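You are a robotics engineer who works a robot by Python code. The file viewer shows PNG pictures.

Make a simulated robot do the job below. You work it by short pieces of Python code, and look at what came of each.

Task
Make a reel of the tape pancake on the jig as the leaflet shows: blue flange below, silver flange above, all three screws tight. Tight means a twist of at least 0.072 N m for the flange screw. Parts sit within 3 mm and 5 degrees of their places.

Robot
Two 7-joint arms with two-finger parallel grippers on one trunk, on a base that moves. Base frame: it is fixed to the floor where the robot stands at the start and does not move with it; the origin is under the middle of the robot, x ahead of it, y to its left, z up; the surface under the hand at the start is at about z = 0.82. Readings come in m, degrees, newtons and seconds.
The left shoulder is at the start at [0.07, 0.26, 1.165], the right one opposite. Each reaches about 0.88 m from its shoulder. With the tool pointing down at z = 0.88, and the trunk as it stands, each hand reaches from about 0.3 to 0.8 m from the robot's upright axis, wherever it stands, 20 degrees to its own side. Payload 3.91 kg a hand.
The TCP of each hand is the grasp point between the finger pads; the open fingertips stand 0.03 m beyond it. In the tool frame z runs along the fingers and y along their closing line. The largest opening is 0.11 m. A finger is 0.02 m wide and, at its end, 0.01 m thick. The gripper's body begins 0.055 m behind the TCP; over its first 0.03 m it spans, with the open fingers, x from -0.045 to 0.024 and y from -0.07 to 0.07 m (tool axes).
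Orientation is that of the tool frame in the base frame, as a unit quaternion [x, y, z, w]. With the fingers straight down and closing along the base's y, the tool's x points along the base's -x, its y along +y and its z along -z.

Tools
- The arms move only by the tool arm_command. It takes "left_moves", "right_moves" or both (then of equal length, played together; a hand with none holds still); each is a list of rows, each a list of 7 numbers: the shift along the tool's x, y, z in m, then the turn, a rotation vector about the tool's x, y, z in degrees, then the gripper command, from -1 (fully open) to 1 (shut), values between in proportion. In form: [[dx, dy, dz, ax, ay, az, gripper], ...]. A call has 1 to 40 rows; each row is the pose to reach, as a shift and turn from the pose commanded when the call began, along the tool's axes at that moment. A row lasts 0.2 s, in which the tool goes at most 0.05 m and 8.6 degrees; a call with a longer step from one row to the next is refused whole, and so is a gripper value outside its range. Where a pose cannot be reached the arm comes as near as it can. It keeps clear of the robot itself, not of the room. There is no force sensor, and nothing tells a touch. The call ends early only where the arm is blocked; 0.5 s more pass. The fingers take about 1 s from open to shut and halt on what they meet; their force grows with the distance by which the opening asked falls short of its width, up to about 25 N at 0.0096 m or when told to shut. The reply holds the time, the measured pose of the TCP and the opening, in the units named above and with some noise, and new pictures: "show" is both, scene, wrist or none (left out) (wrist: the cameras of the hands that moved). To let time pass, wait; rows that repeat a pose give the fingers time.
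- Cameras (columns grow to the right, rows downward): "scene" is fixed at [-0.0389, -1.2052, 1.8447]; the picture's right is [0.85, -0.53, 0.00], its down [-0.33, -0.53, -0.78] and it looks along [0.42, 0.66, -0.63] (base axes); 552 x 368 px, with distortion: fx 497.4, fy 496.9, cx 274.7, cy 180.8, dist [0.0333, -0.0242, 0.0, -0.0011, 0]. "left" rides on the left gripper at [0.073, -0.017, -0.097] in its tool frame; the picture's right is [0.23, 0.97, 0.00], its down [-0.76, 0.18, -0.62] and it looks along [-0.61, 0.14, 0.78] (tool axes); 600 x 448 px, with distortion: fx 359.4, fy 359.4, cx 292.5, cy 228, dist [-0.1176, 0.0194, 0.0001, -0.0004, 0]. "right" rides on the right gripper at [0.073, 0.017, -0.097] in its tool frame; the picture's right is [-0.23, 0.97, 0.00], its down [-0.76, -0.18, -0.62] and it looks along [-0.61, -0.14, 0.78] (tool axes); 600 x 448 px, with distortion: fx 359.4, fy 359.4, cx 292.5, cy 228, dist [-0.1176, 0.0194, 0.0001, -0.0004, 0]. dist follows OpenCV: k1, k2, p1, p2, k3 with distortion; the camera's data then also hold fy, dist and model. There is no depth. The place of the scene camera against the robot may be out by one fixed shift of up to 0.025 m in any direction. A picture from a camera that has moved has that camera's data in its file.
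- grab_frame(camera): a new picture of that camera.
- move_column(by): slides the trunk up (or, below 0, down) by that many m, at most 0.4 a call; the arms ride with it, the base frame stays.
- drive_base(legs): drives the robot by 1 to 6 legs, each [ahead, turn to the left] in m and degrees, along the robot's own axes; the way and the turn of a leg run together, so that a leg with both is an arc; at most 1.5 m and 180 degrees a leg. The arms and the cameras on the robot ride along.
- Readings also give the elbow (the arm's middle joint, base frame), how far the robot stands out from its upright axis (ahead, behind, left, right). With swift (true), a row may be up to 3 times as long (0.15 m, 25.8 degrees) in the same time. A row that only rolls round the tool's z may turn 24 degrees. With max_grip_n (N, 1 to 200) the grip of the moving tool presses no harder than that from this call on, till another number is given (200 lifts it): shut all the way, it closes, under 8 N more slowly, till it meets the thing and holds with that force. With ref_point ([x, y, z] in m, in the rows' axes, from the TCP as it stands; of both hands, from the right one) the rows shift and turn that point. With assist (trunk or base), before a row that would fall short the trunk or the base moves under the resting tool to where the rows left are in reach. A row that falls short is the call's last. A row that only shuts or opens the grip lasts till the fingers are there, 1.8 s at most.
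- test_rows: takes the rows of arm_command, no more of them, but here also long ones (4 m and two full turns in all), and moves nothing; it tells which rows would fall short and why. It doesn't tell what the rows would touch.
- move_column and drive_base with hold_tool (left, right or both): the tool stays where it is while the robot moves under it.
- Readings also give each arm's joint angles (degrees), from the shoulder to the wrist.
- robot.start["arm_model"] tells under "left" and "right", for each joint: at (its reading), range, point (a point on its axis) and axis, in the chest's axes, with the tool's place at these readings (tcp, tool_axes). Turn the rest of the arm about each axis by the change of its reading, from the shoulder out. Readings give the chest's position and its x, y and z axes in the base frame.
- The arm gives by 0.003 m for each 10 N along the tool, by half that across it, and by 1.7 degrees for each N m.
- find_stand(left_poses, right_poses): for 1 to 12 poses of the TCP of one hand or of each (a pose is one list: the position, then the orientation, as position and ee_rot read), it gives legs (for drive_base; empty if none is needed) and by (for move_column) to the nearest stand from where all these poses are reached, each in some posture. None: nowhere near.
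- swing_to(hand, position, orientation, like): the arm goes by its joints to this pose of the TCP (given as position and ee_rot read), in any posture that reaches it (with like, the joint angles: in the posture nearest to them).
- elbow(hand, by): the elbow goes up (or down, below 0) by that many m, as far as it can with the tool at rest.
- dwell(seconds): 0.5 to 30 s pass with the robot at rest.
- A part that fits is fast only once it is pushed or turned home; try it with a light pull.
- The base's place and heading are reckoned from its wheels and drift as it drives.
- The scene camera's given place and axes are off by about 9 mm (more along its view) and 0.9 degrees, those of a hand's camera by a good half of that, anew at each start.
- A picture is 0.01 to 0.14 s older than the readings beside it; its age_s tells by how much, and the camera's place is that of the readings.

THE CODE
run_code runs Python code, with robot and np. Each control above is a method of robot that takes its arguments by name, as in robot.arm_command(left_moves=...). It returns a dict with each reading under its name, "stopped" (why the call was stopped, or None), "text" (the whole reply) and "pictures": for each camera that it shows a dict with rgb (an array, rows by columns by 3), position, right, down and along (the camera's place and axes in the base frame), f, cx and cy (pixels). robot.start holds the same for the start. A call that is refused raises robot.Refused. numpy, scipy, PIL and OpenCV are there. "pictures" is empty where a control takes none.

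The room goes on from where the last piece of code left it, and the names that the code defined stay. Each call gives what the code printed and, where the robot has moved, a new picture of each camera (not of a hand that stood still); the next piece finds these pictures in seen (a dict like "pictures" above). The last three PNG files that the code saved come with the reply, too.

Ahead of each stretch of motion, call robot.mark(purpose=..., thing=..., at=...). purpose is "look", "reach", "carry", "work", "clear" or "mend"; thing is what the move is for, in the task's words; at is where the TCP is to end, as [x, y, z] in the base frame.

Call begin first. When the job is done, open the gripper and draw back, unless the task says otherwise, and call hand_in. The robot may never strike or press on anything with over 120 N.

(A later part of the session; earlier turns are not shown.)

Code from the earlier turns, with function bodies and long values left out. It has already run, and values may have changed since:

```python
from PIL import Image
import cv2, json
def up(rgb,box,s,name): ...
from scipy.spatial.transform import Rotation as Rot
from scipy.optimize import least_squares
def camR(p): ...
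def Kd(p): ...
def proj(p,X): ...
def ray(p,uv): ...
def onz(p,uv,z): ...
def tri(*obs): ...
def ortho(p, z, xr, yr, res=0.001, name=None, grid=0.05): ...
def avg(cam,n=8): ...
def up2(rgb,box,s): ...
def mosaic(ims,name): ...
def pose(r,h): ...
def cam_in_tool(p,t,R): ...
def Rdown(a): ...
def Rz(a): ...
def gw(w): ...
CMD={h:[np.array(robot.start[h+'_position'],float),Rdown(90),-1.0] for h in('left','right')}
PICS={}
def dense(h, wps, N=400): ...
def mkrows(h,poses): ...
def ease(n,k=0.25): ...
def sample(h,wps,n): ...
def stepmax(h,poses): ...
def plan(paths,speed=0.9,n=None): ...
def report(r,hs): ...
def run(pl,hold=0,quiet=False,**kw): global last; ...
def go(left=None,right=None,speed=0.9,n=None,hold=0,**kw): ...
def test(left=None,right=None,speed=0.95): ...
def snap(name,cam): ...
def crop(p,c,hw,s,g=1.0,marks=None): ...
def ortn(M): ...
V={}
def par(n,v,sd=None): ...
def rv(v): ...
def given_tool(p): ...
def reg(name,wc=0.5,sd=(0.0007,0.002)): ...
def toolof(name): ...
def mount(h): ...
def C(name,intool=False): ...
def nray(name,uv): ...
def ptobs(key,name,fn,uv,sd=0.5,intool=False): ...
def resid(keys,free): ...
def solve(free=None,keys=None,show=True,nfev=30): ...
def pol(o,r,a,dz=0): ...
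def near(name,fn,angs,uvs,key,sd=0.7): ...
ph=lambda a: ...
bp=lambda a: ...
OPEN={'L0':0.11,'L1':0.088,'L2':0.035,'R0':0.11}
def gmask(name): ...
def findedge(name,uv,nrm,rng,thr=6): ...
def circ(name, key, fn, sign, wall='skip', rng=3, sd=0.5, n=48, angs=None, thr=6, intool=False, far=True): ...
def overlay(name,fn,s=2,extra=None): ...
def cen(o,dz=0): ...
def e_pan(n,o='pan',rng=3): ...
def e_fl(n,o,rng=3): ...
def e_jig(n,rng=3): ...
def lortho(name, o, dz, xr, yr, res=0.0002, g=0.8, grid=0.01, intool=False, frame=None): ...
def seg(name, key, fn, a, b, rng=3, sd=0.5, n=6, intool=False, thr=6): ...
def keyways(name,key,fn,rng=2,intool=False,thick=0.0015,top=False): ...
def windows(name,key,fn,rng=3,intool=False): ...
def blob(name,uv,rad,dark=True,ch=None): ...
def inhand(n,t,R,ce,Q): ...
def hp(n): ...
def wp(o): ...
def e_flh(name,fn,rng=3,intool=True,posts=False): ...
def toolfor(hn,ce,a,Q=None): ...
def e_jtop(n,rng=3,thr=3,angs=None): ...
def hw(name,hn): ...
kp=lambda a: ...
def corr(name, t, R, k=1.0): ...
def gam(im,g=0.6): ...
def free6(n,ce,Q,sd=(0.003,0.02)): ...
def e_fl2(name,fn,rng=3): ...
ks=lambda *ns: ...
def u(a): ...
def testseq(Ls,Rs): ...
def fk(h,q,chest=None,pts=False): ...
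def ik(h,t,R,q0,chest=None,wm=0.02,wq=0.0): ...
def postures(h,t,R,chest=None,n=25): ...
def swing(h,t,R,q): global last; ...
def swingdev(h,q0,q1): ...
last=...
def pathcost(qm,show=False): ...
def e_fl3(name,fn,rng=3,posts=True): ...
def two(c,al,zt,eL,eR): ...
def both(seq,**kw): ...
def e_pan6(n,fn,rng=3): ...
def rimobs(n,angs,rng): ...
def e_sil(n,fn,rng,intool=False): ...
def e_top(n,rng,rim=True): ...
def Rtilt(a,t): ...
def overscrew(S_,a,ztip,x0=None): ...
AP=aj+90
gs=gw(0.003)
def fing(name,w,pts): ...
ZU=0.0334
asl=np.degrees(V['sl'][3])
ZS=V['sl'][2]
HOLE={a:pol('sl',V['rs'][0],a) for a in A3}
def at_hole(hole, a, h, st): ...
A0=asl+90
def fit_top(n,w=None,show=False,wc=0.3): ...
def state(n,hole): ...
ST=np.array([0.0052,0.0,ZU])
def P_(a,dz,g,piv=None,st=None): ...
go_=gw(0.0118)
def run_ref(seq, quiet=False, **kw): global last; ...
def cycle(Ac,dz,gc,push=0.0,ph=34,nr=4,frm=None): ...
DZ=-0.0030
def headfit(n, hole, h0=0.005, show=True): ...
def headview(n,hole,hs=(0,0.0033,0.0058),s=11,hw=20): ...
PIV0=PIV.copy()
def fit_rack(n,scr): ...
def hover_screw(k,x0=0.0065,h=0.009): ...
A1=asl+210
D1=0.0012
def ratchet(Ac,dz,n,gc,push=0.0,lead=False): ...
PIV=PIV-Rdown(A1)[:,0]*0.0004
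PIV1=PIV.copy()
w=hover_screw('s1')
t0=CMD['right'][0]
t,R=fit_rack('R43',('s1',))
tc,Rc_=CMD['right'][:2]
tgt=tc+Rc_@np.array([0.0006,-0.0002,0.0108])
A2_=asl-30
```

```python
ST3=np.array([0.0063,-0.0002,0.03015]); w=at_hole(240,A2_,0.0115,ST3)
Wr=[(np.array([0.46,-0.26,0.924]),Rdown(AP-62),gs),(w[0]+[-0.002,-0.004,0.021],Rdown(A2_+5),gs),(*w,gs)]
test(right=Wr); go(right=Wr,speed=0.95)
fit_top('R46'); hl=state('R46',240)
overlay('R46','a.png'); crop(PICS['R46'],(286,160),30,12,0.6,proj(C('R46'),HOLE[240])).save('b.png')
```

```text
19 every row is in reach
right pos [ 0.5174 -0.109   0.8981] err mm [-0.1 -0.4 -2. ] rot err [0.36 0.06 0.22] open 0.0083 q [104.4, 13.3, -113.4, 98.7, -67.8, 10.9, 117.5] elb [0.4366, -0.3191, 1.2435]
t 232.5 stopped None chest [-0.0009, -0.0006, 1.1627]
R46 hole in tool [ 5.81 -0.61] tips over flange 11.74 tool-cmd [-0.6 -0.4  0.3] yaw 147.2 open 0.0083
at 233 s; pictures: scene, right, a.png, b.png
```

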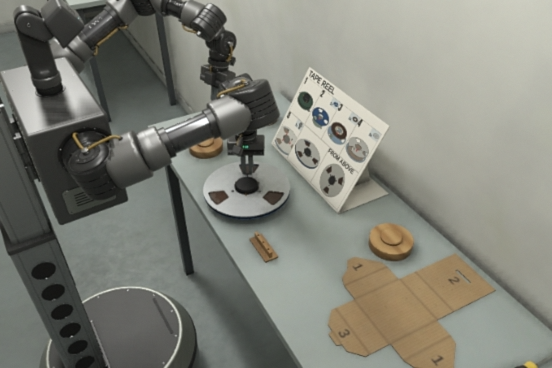

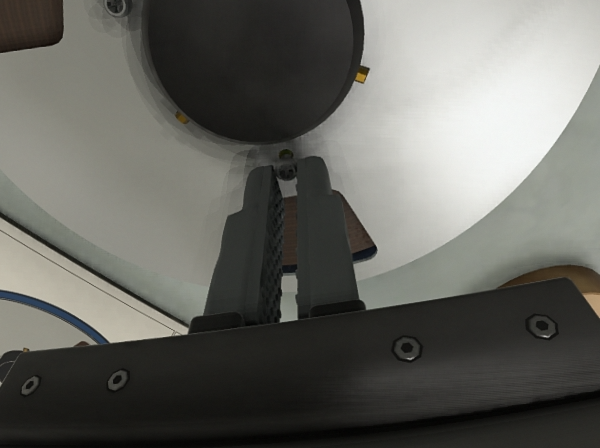

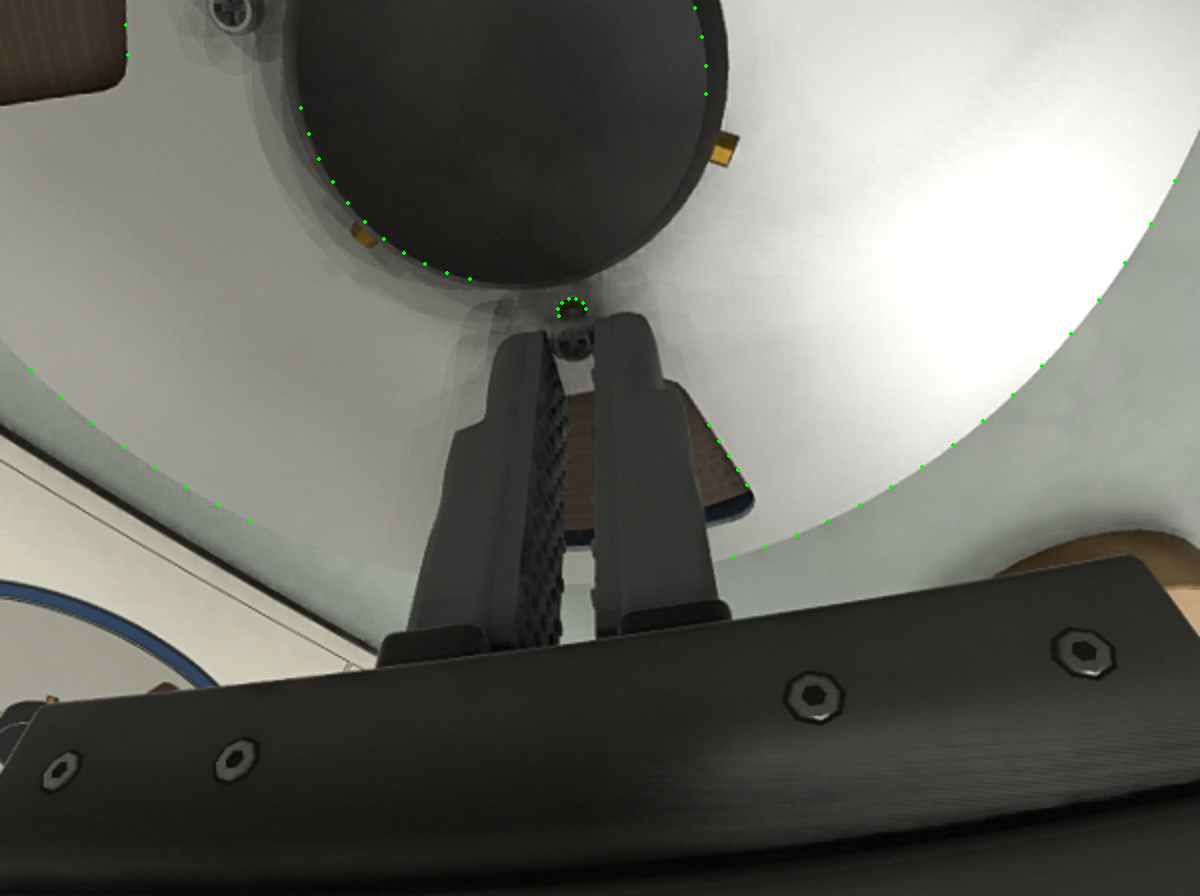

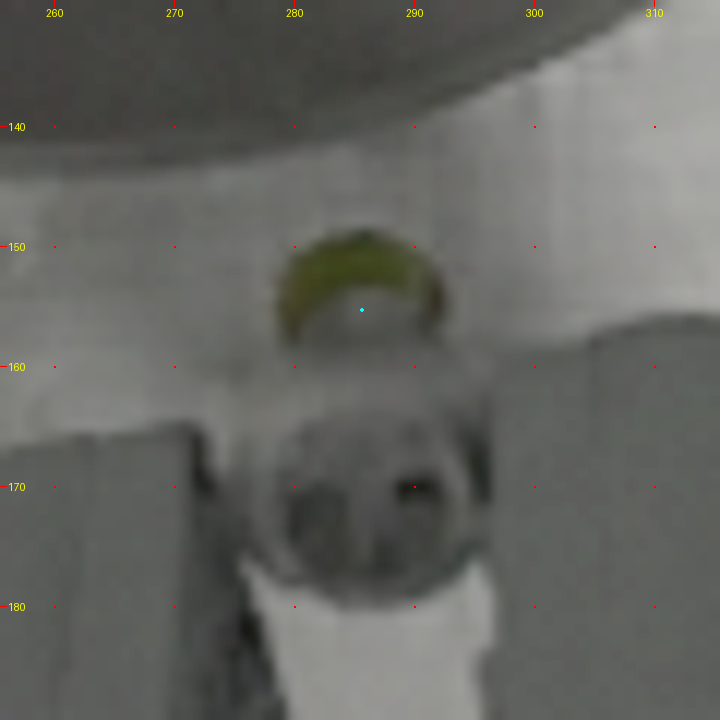

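```python
ST[0]=0.0062; tc,Rc_=CMD['right'][:2]
PIV=tc+Rc_@(ST+[-0.0003,-0.00045,0])+[0,0,-0.01174]
robot.mark(purpose='work',thing='third flange screw',at=P_(A2_,0.001,gs)[0].round(4).tolist())
run({'right':[P_(A2_,h,gs) for h in(0.0102,0.008,0.006,0.0045)]+[P_(A2_+d,h,gs) for d,h in((8,0.0035),(16,0.0025),(24,0.0016),(32,0.001))]})
fit_top('R47'); hl=state('R47',240)
if hl[2]-ZU*1000<4.3:
    run({'right':[P_(A2_+d,0.001,gs) for d in np.linspace(32,-34,9)[1:]]+[P_(A2_-34,0.001,gs),P_(A2_-34,0.001,go_)]})
    fit_top('R48'); hl=state('R48',240)
    mosaic([headview('R47',240),headview('R48',240),headview('R40',120)],'a.png')
```

```text
right pos [ 0.5152 -0.1066  0.8895] err mm [0.4 1.  0.1] rot err [ 0.24  0.08 -0.04] open 0.0081 q [105.6, 11.9, -117.6, 99.3, -63.5, 11.2, 87.5] elb [0.439, -0.3094, 1.2513]
t 234.6 stopped None chest [-0.0003, 0.0005, 1.1638]
R47 hole in tool [7.09 0.86] tips over flange 2.03 tool-cmd [0.5 0.4 1.3] yaw 179.1 open 0.0081
right pos [ 0.5204 -0.1128  0.89  ] err mm [ 0.1 -1.4  0.6] rot err [0.22 0.05 0.28] open 0.0114 q [101.2, 14.1, -110.5, 97.2, -70.8, 8.7, 149.6] elb [0.4386, -0.3233, 1.2249]
t 237.2 stopped None chest [-0.0003, 0.0004, 1.1635]
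R48 hole in tool [ 5.54 -0.16] tips over flange 2.01 tool-cmd [-1.1 -0.5  1.3] yaw 113.2 open 0.0114
at 237 s; pictures: scene, right, a.png
```

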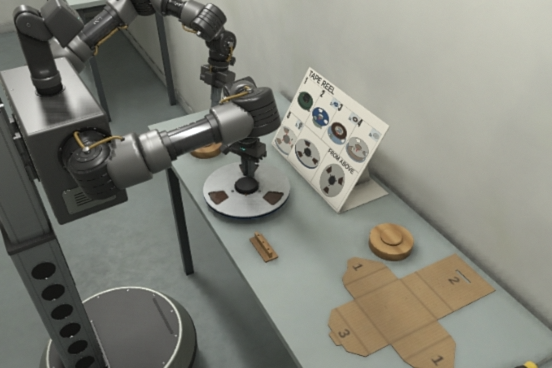

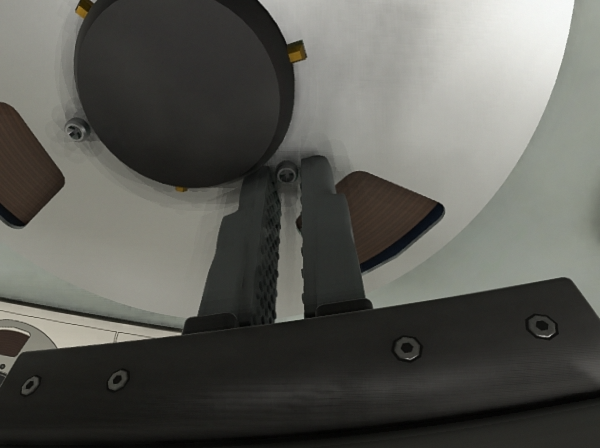

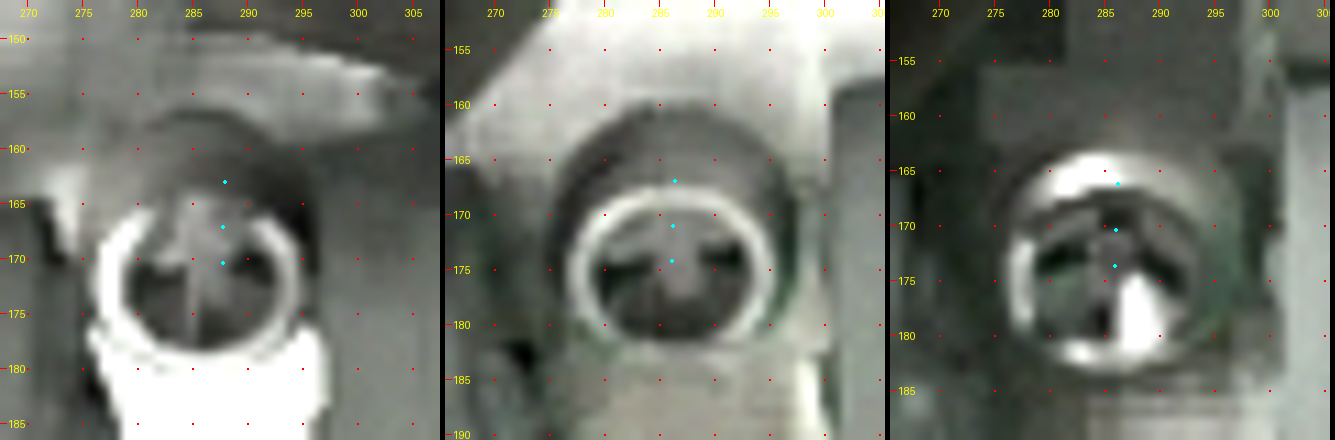

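```python
ST[0]=0.0067; PIV=PIV-Rdown(A2_)[:,0]*0.0005; D2=0.0005
ratchet(A2_,D2,3,gs,0.001,True); ratchet(A2_,D2,3,gs)
fit_top('R49'); state('R49',240)
mosaic([headview(n,240) for n in('R48','R49')],'a.png'); print(last['t'])
```

```text
R49 hole in tool [ 6.35 -0.33] tips over flange 0.63 tool-cmd [-1.1 -0.3  0.4] yaw 113.1 open 0.0123
256.6
at 257 s; pictures: scene, a.png
```

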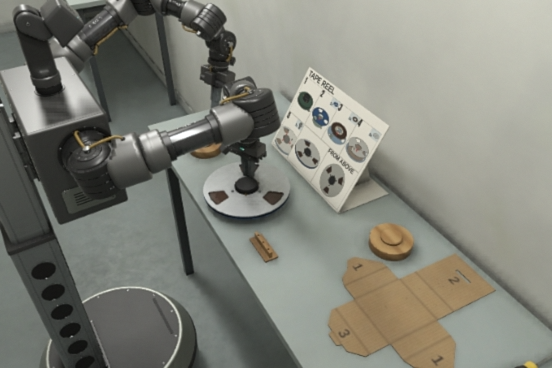

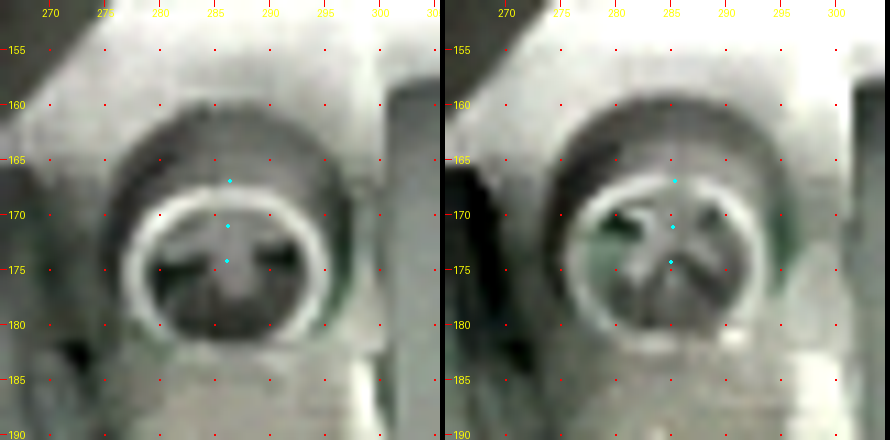

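```python
PIV=PIV-Rdown(A2_)[:,0]*0.0003
ratchet(A2_,D2,9,gs,0,True)
fit_top('R50'); state('R50',240)
mosaic([headview(n,240) for n in('R48','R49','R50')],'a.png'); print(last['t'])
```

```text
R50 hole in tool [ 7.25 -1.15] tips over flange 0.95 tool-cmd [-0.8  0.5  0.7] yaw 113.0 open 0.0118
285.0
at 285 s; pictures: scene, a.png
```

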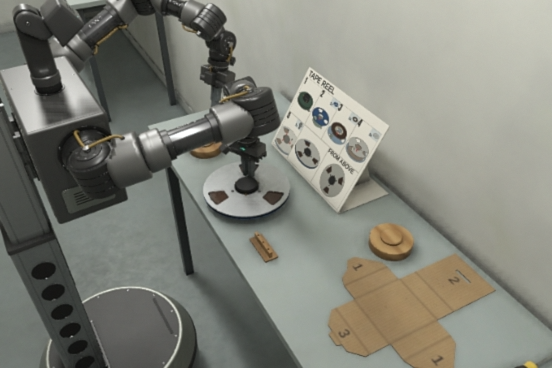

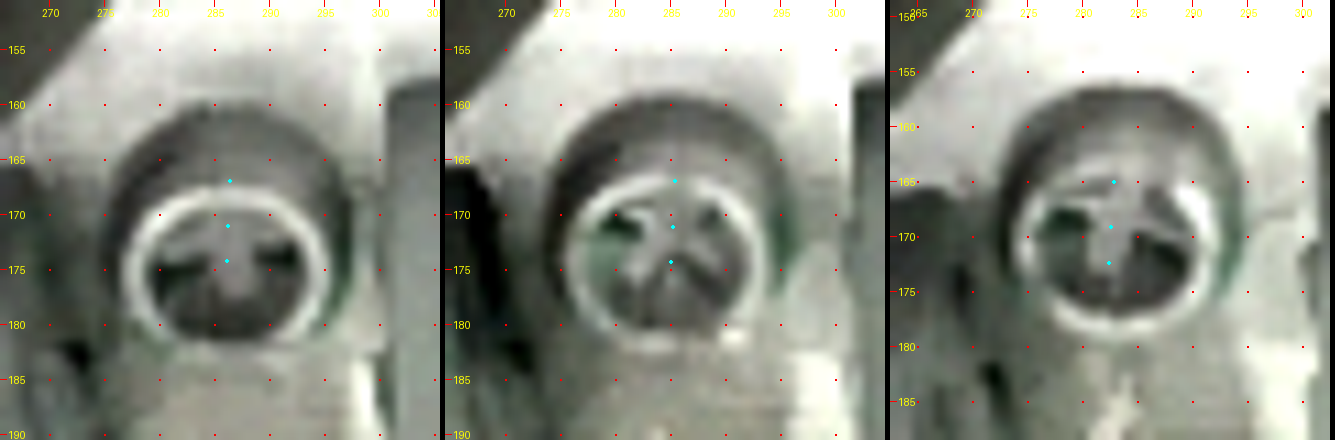

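```python
cnt=[50]
def nm():
    cnt[0]+=1; return 'R%d'%cnt[0]
def relpose(n0,n1):
    # small move of the tool between two near pictures, by image flow on the reel
    g0,g1=[cv2.cvtColor(PICS[n]['rgb'],cv2.COLOR_RGB2GRAY) for n in(n0,n1)]
    m=((1-gmask(n0))*(1-gmask(n1))*255).astype(np.uint8); m[100:230,230:350]=0; m=cv2.erode(m,np.ones((9,9),np.uint8))
    c0=C(n0); p0=cv2.goodFeaturesToTrack(g0,120,0.01,6,mask=m,blockSize=7); X=onz(c0,p0[:,0],ZS)
    ok=np.linalg.norm(X[:,:2]-cen('sl')[:2],axis=1)<0.136; p0=p0[ok]; X=X[ok]
    p1,st_,er=cv2.calcOpticalFlowPyrLK(g0,g1,p0,None,winSize=(15,15),maxLevel=1,criteria=(3,50,0.001)); ok=st_[:,0]>0; X=X[ok]; p1=p1[ok,0]
    t,R=toolof(n0); pv=t+R@ST
    def f(x):
        Q=rv(x[3:]); q=dict(c0); q['position']=pv+Q@(c0['position']-pv)+R@x[:3]; q['right'],q['down'],q['along']=camR(c0)@Q.T
        return np.r_[((proj(q,X)-p1)/0.1).ravel(),x[3:5]/0.002]
    s=least_squares(f,np.zeros(6),loss='cauchy',x_scale=1e-3)
    return (s.x[:3]*1000).round(2),np.degrees(s.x[3:]).round(3),len(X)
def headrect(n,hole,z=0.0032,res=0.00004):
    return lortho(n,None,0,(-0.006,0.006),(-0.006,0.006),res,1.0,1.0,frame=(HOLE[hole]+[0,0,z],np.eye(3)))
def stretch(im):
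    a=np.array(im).astype(float); c_=a[60:-60,60:-60]; lo_,hi_=np.percentile(c_,1),np.percentile(c_,92); return Image.fromarray(np.clip((a-lo_)/(hi_-lo_)*190+20,0,255).astype(np.uint8))
def tight_stroke(hole,Ac,dz,gc=1.0,nr=4,first=False):
    s=[(Ac-34,dz,go_)] if first else []
    s+=[(Ac+d,dz,go_) for d in np.linspace(-34,34,5)[1:]]+[(Ac+34,dz,go_),(Ac+34,dz,gc)]+[(Ac+d,dz,gc) for d in np.linspace(34,-34,nr+1)[1:]]
    run_ref(s,quiet=True); w1_=last['right_opening']; j1=last['right_joint angles'][6]; a=nm(); fit_top(a)
    run_ref([(Ac-34,dz,go_)],quiet=True); b=nm(); fit_top(b); state(b,hole)
    print('  closed opening',w1_,'j7',j1,last['right_joint angles'][6],'spring back',relpose(a,b)); return a,b
PIV=PIV+Rdown(A2_-34)[:,1]*-0.0004
robot.mark(purpose='work',thing='third flange screw',at=P_(A2_-34,D2,1)[0].round(4).tolist())
T=[tight_stroke(240,A2_,D2,first=True),tight_stroke(240,A2_,D2)]
mosaic([stretch(headrect(n,240)) for n in ['R50']+[t[1] for t in T]],'a.png'); mosaic([headview(n,240,s=8) for t in T for n in t],'b.png')
```

```text
R52 hole in tool [ 6.74 -1.02] tips over flange 0.86 tool-cmd [-1.3  0.5  0.6] yaw 113.0 open 0.0117
  closed opening 0.0076 j7 149.4 149.6 spring back (array([0.46, 1.  , 0.14]), array([-0.015,  0.028,  0.045]), 48)
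R54 hole in tool [ 7.06 -0.19] tips over flange 1.15 tool-cmd [-0.7 -0.3  0.9] yaw 112.9 open 0.0115
  closed opening 0.0077 j7 149.2 149.2 spring back (array([-0.21,  0.12,  0.22]), array([ 0.383, -0.141,  0.066]), 49)
at 293 s; pictures: scene, a.png, b.png
```

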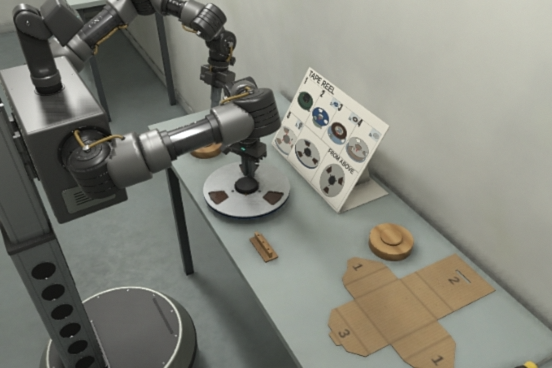

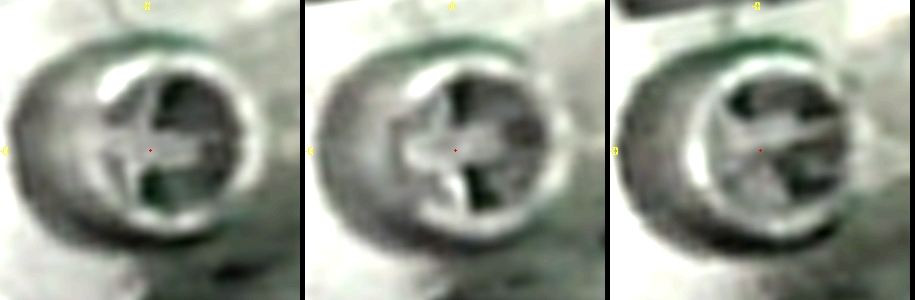

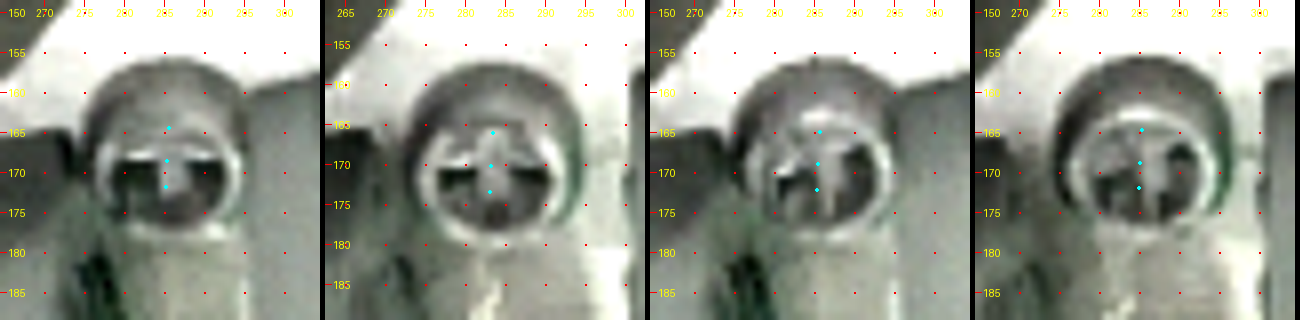

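```python
T+=[tight_stroke(240,A2_,D2),tight_stroke(240,A2_,D2)]
mosaic([stretch(headrect(t[1],240)) for t in T],'a.png'); mosaic([headview(n,240,s=8) for t in T[-2:] for n in t],'b.png')
```

```text
R56 hole in tool [7.28 0.08] tips over flange 0.54 tool-cmd [-0.4 -0.2  0.3] yaw 113.0 open 0.0115
  closed opening 0.0074 j7 149.6 149.3 spring back (array([-0.08, -0.19, -0.05]), array([-0.007,  0.087,  0.187]), 53)
R58 hole in tool [ 6.73 -0.87] tips over flange 0.75 tool-cmd [-1.3  0.4  0.5] yaw 112.8 open 0.0111
  closed opening 0.0072 j7 149.4 149.7 spring back (array([0.44, 0.83, 0.49]), array([-0.044, -0.024, -0.194]), 46)
at 301 s; pictures: scene, a.png, b.png
```

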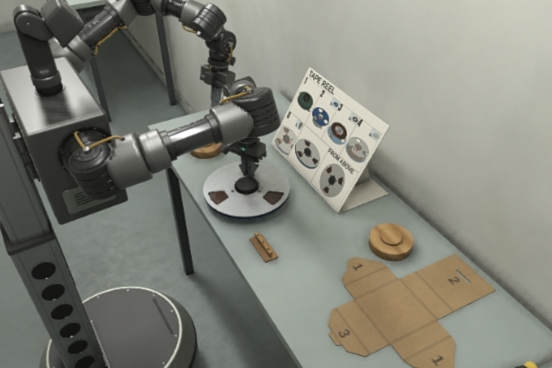

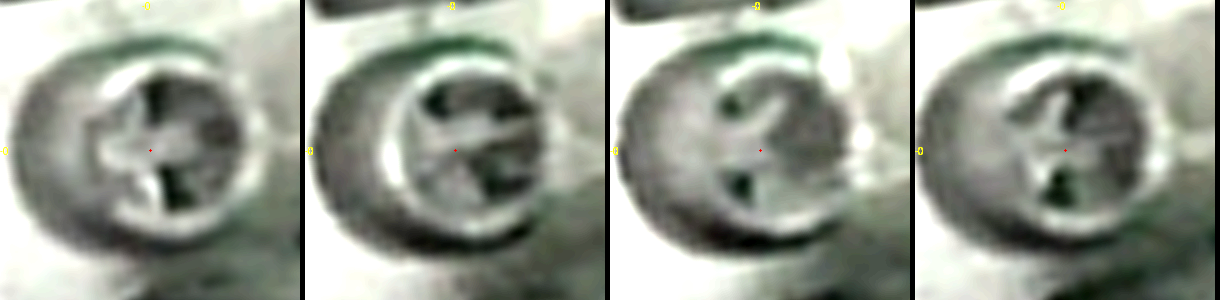

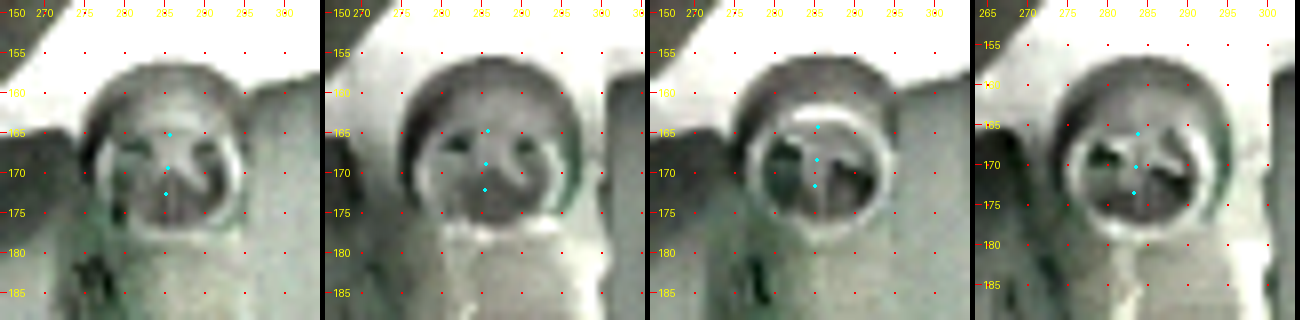

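```python
T+=[tight_stroke(240,A2_,D2),tight_stroke(240,A2_,D2)]
mosaic([stretch(headrect(t[1],240)) for t in T[-4:]],'a.png'); mosaic([headview(n,240,s=8) for t in T[-2:] for n in t],'b.png')
```

```text
R60 hole in tool [ 7.13 -0.71] tips over flange 1.02 tool-cmd [-0.8  0.4  0.7] yaw 112.8 open 0.0114
  closed opening 0.0076 j7 149.2 149.2 spring back (array([ 0.11,  0.5 , -0.42]), array([ 0.009,  0.017, -0.01 ]), 41)
R62 hole in tool [ 6.78 -0.03] tips over flange 0.55 tool-cmd [-1.  -0.3  0.3] yaw 112.9 open 0.0113
  closed opening 0.0072 j7 149.4 149.3 spring back (array([-0.17,  0.02,  0.24]), array([ 0.023, -0.017, -0.011]), 43)
at 308 s; pictures: scene, a.png, b.png
```

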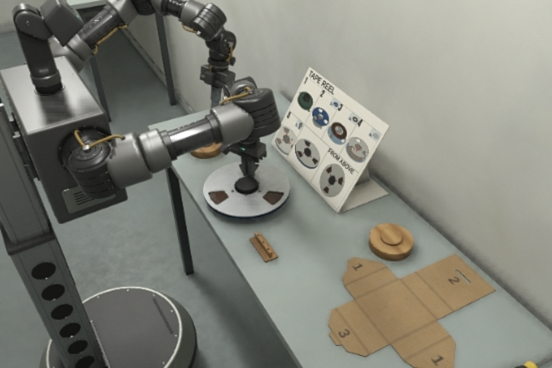

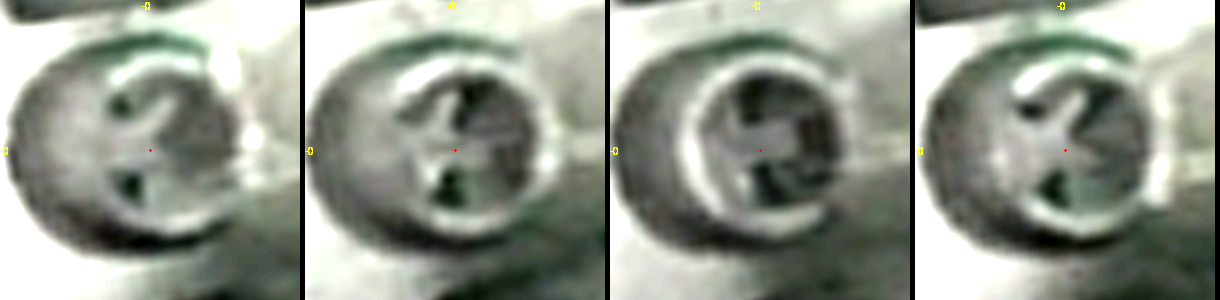

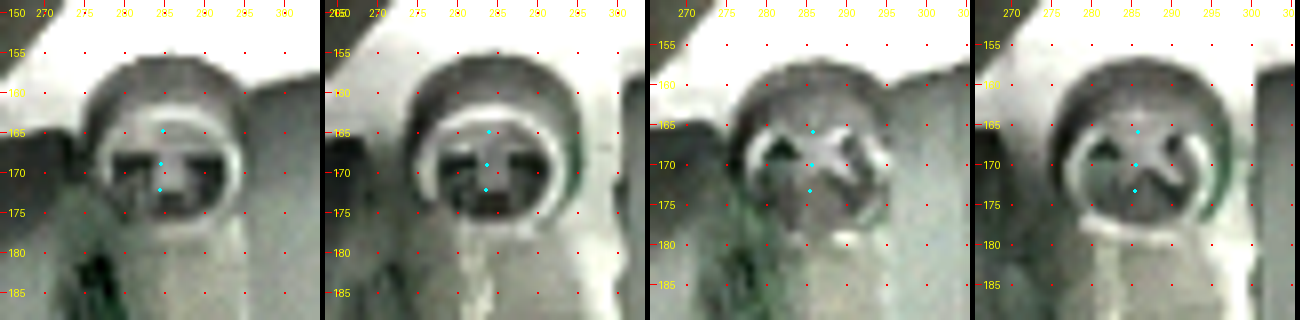

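```python
T+=[tight_stroke(240,A2_,D2,nr=8)]
mosaic([stretch(headrect(t[1],240)) for t in T[-4:]],'a.png'); mosaic([headview(n,240,s=8) for t in T[-2:] for n in t],'b.png')
```

```text
R64 hole in tool [ 6.93 -0.56] tips over flange 1.45 tool-cmd [-1.1  0.2  1.2] yaw 112.9 open 0.0113
  closed opening 0.0073 j7 149.6 149.5 spring back (array([ 0.16,  0.36, -0.38]), array([ 0.086, -0.028, -0.014]), 48)
at 313 s; pictures: scene, a.png, b.png
```

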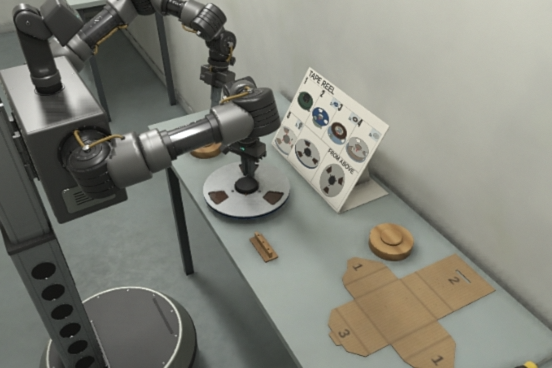

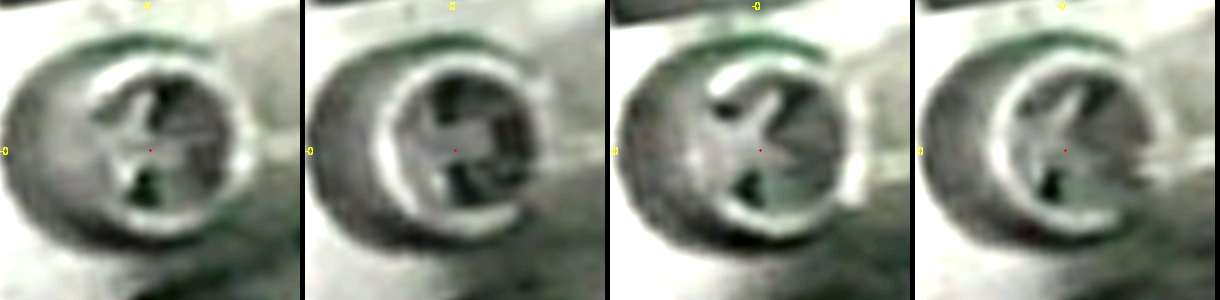

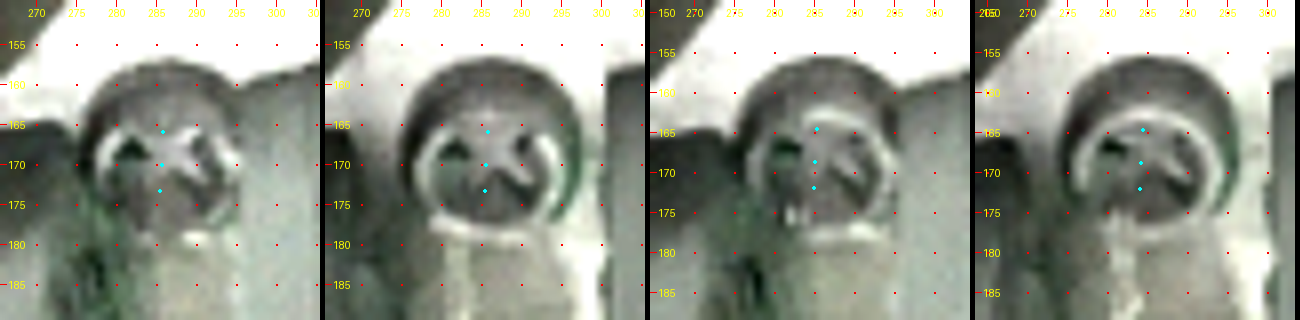

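```python
PIV2=PIV.copy()
robot.mark(purpose='work',thing='third flange screw',at=P_(A2_,D2,1)[0].round(4).tolist())
run_ref([(A2_-17,D2,go_),(A2_,D2,go_),(A2_,D2,go_),(A2_,D2,1.0)],quiet=True)
a=nm(); fit_top(a); h0=state(a,240)
t0,R0_,_=CMD['right']
run({'right':[(t0+R0_[:,0]*d,R0_,1.0) for d in(0.002,0.004,0.006)]})
b=nm(); snap(b,'right'); OPEN[b]=last['right_opening']; reg(b,0.0,(0.002,0.01))
run({'right':[(t0+R0_[:,0]*d,R0_,1.0) for d in(0.003,0.0005)]+[(t0+R0_[:,0]*0.0005,R0_,go_)]},quiet=True)
c_=nm(); fit_top(c_); state(c_,240)
for rng in(8,5,2.5):
    e_top(b,rng); circ(b,'jt2',lambda:(cen('jig',V['ht'][1]),V['ht'][0]),1,'skip',rng,thr=12,sd=0.8); solve(['d_'+b],ks(b),show=False)
state(b,240); ta,Ra=toolof(a); tb,Rb=toolof(b)
print('TCP moved',(Ra.T@(tb-ta)*1000).round(2),'turned',Rot.from_matrix(Ra.T@Rb).as_rotvec(degrees=True).round(2))
mosaic([crop(PICS[n],(286,168),22,10,0.7) for n in(a,b,c_)],'a.png')
```

```text
R65 hole in tool [7.21 0.13] tips over flange 0.8 tool-cmd [-0.7 -0.1  0.5] yaw 147.0 open 0.0072
right pos [ 0.5184 -0.1086  0.8874] err mm [ 2.8  4.3 -1.5] rot err [ 0.63 -0.44  0.22] open 0.0072 q [102.4, 13.7, -113.4, 98.7, -67.2, 8.5, 117.3] elb [0.4402, -0.3233, 1.2366]
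t 314.9 stopped None chest [0.0016, 0.001, 1.1681]
R67 hole in tool [ 6.63 -0.55] tips over flange 0.66 tool-cmd [-1.3  0.2  0.4] yaw 147.1 open 0.0115
R66 hole in tool [6.4  0.29] tips over flange 0.96 tool-cmd [1.9 3.6 0.8] yaw 147.2 open 0.0072
TCP moved [ 1.48 -0.15 -0.27] turned [-0.02 -1.11 -0.27]
at 316 s; pictures: scene, right, a.png
```

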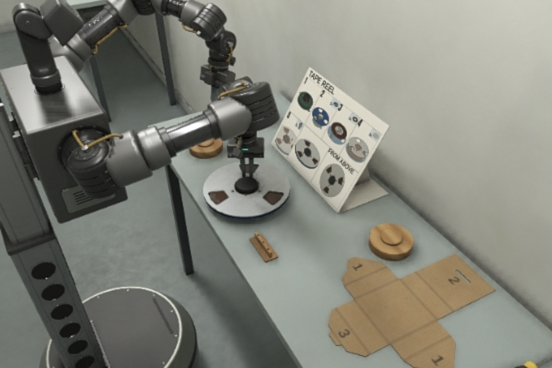

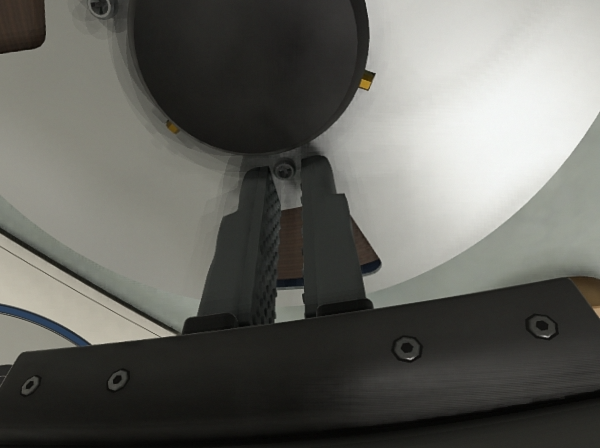

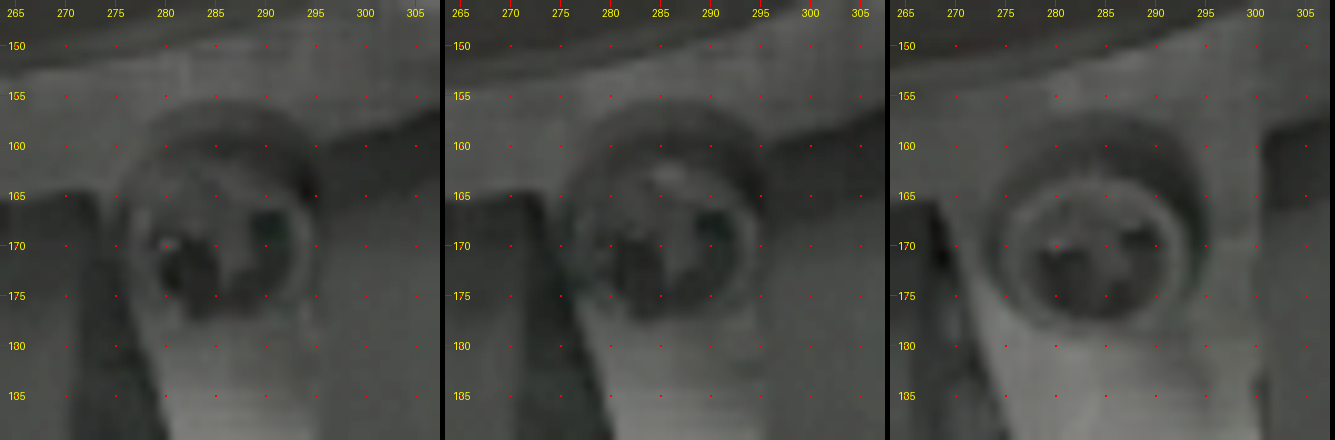

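```python
def goto_screw(piv,Ac,dz,Afrom):
    global PIV
    t0,R0_,_=CMD['right']; PIV=piv.copy(); e=P_(Ac,dz,gw(0.015))
    mid=(t0+e[0])/2; mid[2]=e[0][2]+0.024; out=mid-cen('sl'); out[2]=0; mid+=out/np.linalg.norm(out)*0.02
    W=[(t0+[0,0,0.016]-R0_[:,0]*0.003,Rdown(Afrom+12),gw(0.015)),(mid,Rdown((Afrom+Ac)/2),gw(0.015)),(e[0]+[0,0,0.014],Rdown(Ac-10),gw(0.015)),e]
    go(right=W,speed=0.95)
    n=nm(); fit_top(n); return n
D0=DZ-0.0003
PIV=PIV0; robot.mark(purpose='reach',thing='first flange screw',at=P_(A0,D0,1)[0].round(4).tolist())
n=goto_screw(PIV0,A0,D0,A2_); hl=state(n,0)
mosaic([headview(n,0),stretch(headrect(n,0))],'a.png')
```

```text
right pos [ 0.4352 -0.149   0.8879] err mm [ 0.4  0.9 -0.9] rot err [ 0.    0.   -0.11] open 0.0146 q [109.4, 18.3, -121.7, 121.0, -59.1, 3.6, 11.7] elb [0.4221, -0.3539, 1.2746]
t 320.2 stopped None chest [0.0004, -0.0005, 1.166]
R68 hole in tool [5.63 0.51] tips over flange 1.17 tool-cmd [ 1.  -0.3  1. ] yaw 266.8 open 0.0146
at 320 s; pictures: scene, right, a.png
```

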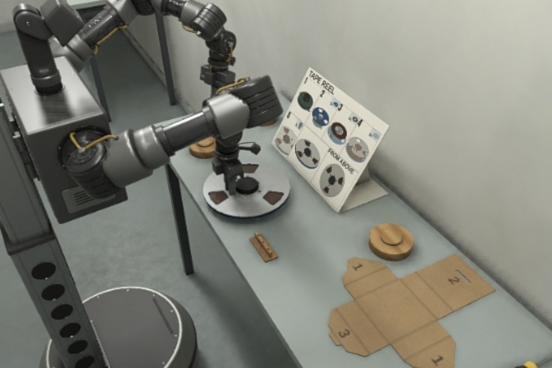

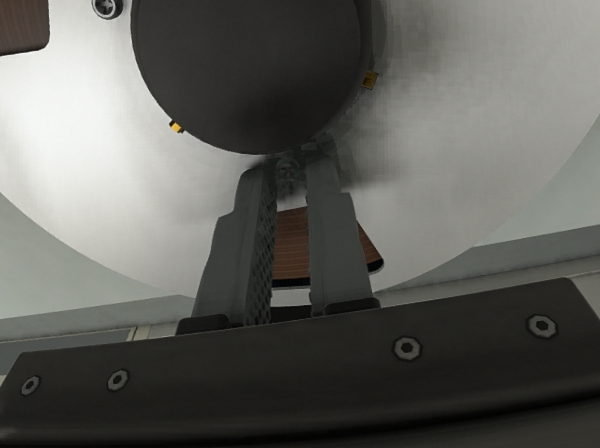

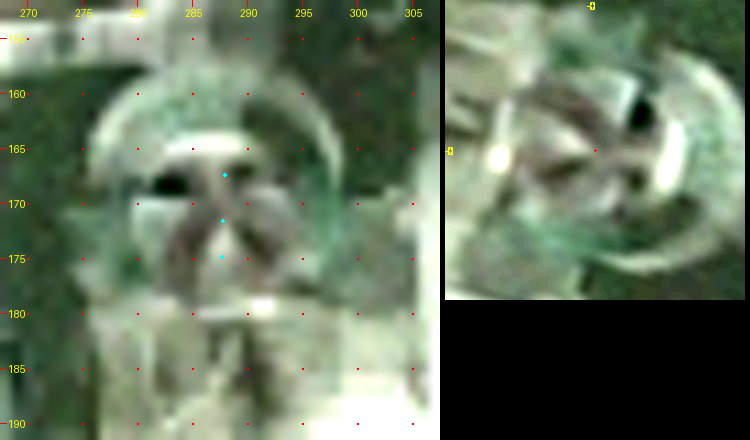

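```python
PIV=PIV+Rdown(A0)@np.array([-0.0008,0.0002,0]); D0=D0-0.0003
robot.mark(purpose='work',thing='first flange screw',at=P_(A0-34,D0,1)[0].round(4).tolist())
def firststroke(Ac,dz):
    return [(Ac,dz,go_),(Ac+17,dz,go_),(Ac+34,dz,go_),(Ac+34,dz,go_),(Ac+34,dz,1.0)]+[(Ac+d,dz,1.0) for d in(17,0,-17,-34,-34)]+[(Ac-34,dz,go_)]
run_ref(firststroke(A0,D0)+cycle(A0,D0,1.0),quiet=True); run_ref(cycle(A0,D0,1.0)+cycle(A0,D0,1.0),quiet=True)
n=nm(); fit_top(n); state(n,0); U=[n]
def stroke1(hole,Ac,dz):
    run_ref(cycle(Ac,dz,1.0),quiet=True); n=nm(); fit_top(n); state(n,hole); return n
U+=[stroke1(0,A0,D0),stroke1(0,A0,D0)]
mosaic([stretch(headrect(n,0)) for n in U],'a.png'); mosaic([headview(n,0,s=9) for n in U],'b.png')
```

```text
R69 hole in tool [ 8.42 -0.02] tips over flange 1.34 tool-cmd [-0.9  0.4  1.4] yaw 233.1 open 0.0114
R70 hole in tool [ 7.61 -0.61] tips over flange -0.18 tool-cmd [-0.7 -0.6 -0.1] yaw 233.0 open 0.0117
R71 hole in tool [7.19 0.1 ] tips over flange 1.32 tool-cmd [ 0.1 -0.4  1.4] yaw 233.0 open 0.0115
at 341 s; pictures: scene, right, a.png, b.png
```

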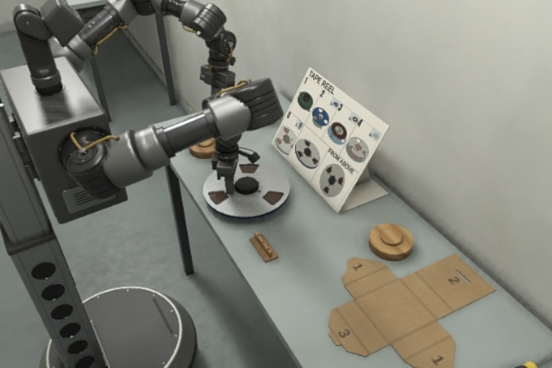

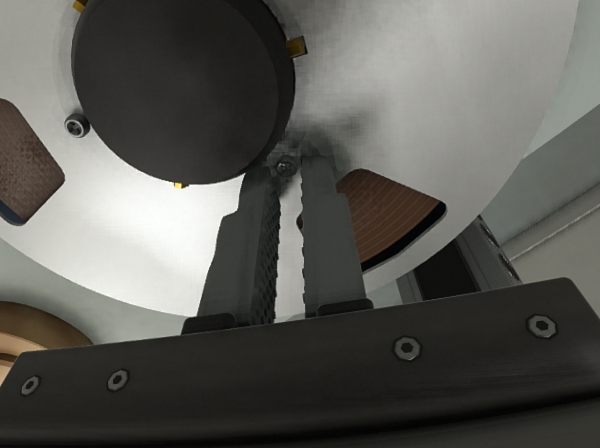

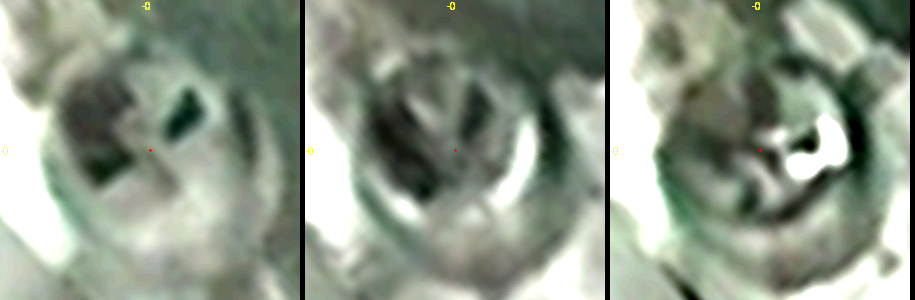

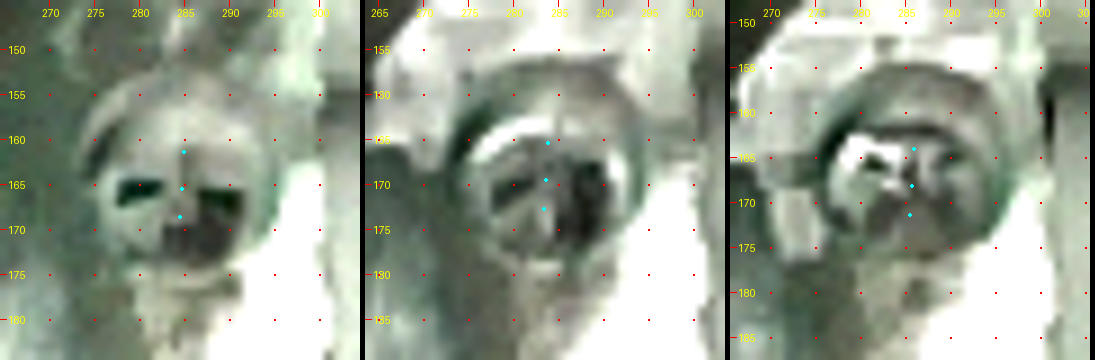

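```python
U+=[stroke1(0,A0,D0),stroke1(0,A0,D0)]
mosaic([stretch(headrect(n,0)) for n in U[-4:]],'a.png'); mosaic([headview(n,0,s=8) for n in U[-4:]],'b.png')
```

```text
R72 hole in tool [ 7.63 -0.06] tips over flange 0.63 tool-cmd [-0.2 -0.1  0.7] yaw 233.1 open 0.0115
R73 hole in tool [7.12 0.05] tips over flange 0.3 tool-cmd [ 0.2 -0.2  0.4] yaw 233.1 open 0.0115
at 348 s; pictures: scene, a.png, b.png
```

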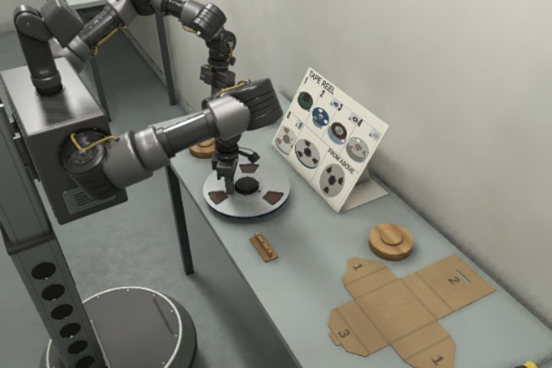

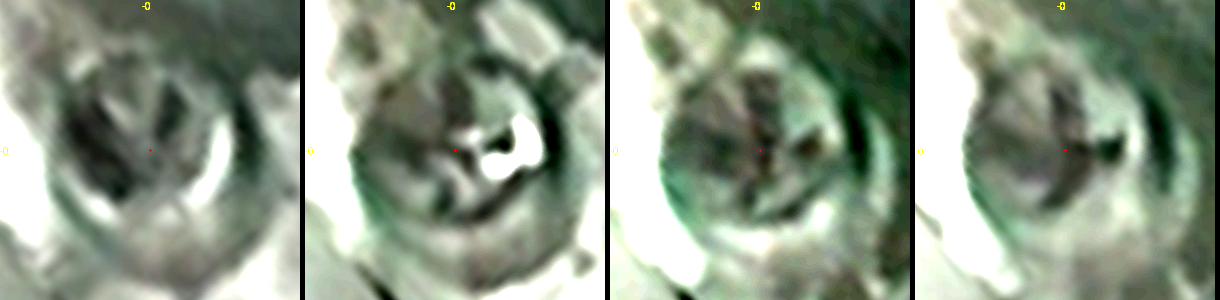

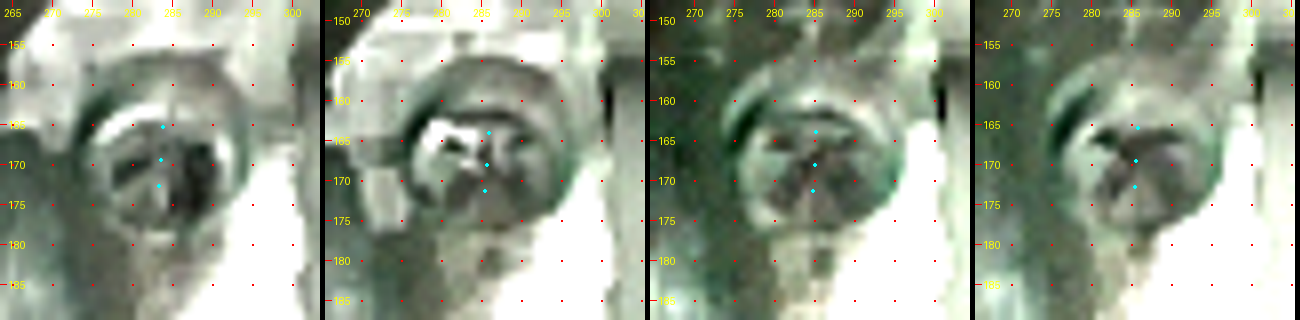

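```python
D1b=D1-0.0006
PIV=PIV1; robot.mark(purpose='reach',thing='second flange screw',at=P_(A1,D1b,1)[0].round(4).tolist())
n=goto_screw(PIV1,A1,D1b,A0-34); hl=state(n,120)
mosaic([headview(n,120),stretch(headrect(n,120))],'a.png')
```

```text
right pos [ 0.514  -0.2018  0.8879] err mm [ 0.5  0.8 -0.4] rot err [0.22 0.14 0.17] open 0.0147 q [110.7, 22.4, -128.1, 105.9, -56.4, 10.7, -126.9] elb [0.4118, -0.3821, 1.2739]
t 352.9 stopped None chest [0.0006, -0.0002, 1.1652]
R74 hole in tool [ 7.47 -0.46] tips over flange -0.36 tool-cmd [ 0.2  0.6 -0. ] yaw 27.0 open 0.0147
at 353 s; pictures: scene, right, a.png
```

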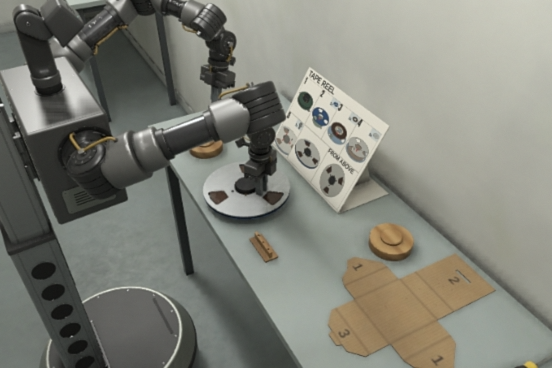

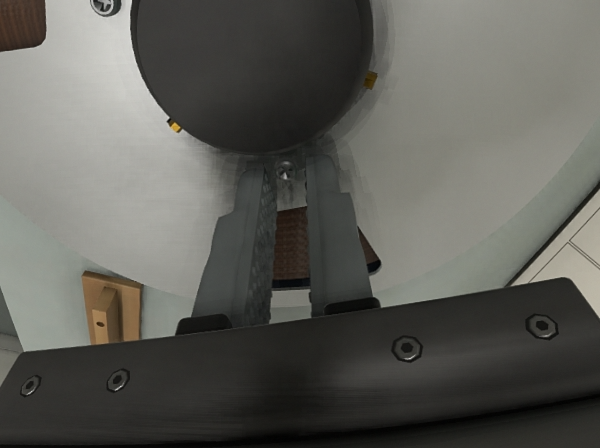

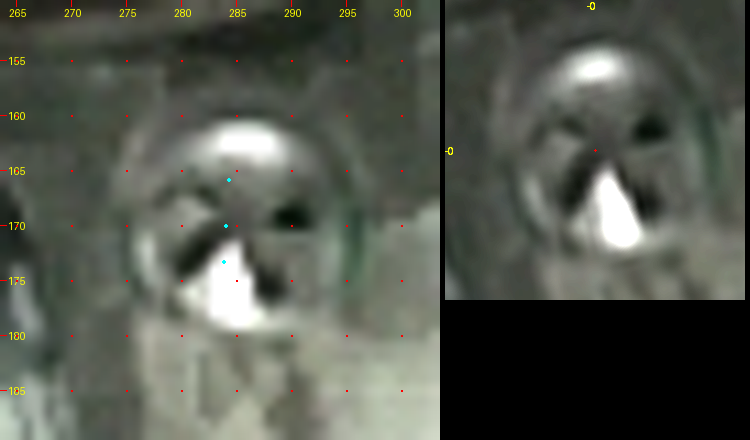

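```python
D1b=D1-0.0002
robot.mark(purpose='work',thing='second flange screw',at=P_(A1-34,D1b,1)[0].round(4).tolist())
run_ref(firststroke(A1,D1b)+cycle(A1,D1b,1.0)+cycle(A1,D1b,1.0),quiet=True); run_ref(cycle(A1,D1b,1.0),quiet=True)
n=nm(); fit_top(n); state(n,120); U=[n]
U+=[stroke1(120,A1,D1b),stroke1(120,A1,D1b),stroke1(120,A1,D1b)]
mosaic([stretch(headrect(n,120)) for n in U],'a.png'); mosaic([headview(n,120,s=8) for n in U],'b.png')
```

```text
R75 hole in tool [7.82 0.1 ] tips over flange 0.71 tool-cmd [-0.8 -0.3  0.6] yaw 353.2 open 0.0115
R76 hole in tool [ 7.03 -0.31] tips over flange 0.43 tool-cmd [-0.2  0.5  0.3] yaw 353.4 open 0.0116
R77 hole in tool [ 7.12 -0.43] tips over flange 0.48 tool-cmd [-0.1  0.4  0.4] yaw 353.0 open 0.0117
R78 hole in tool [ 6.73 -0.38] tips over flange 0.53 tool-cmd [-0.2  0.7  0.4] yaw 353.1 open 0.0116
at 376 s; pictures: scene, right, a.png, b.png
```

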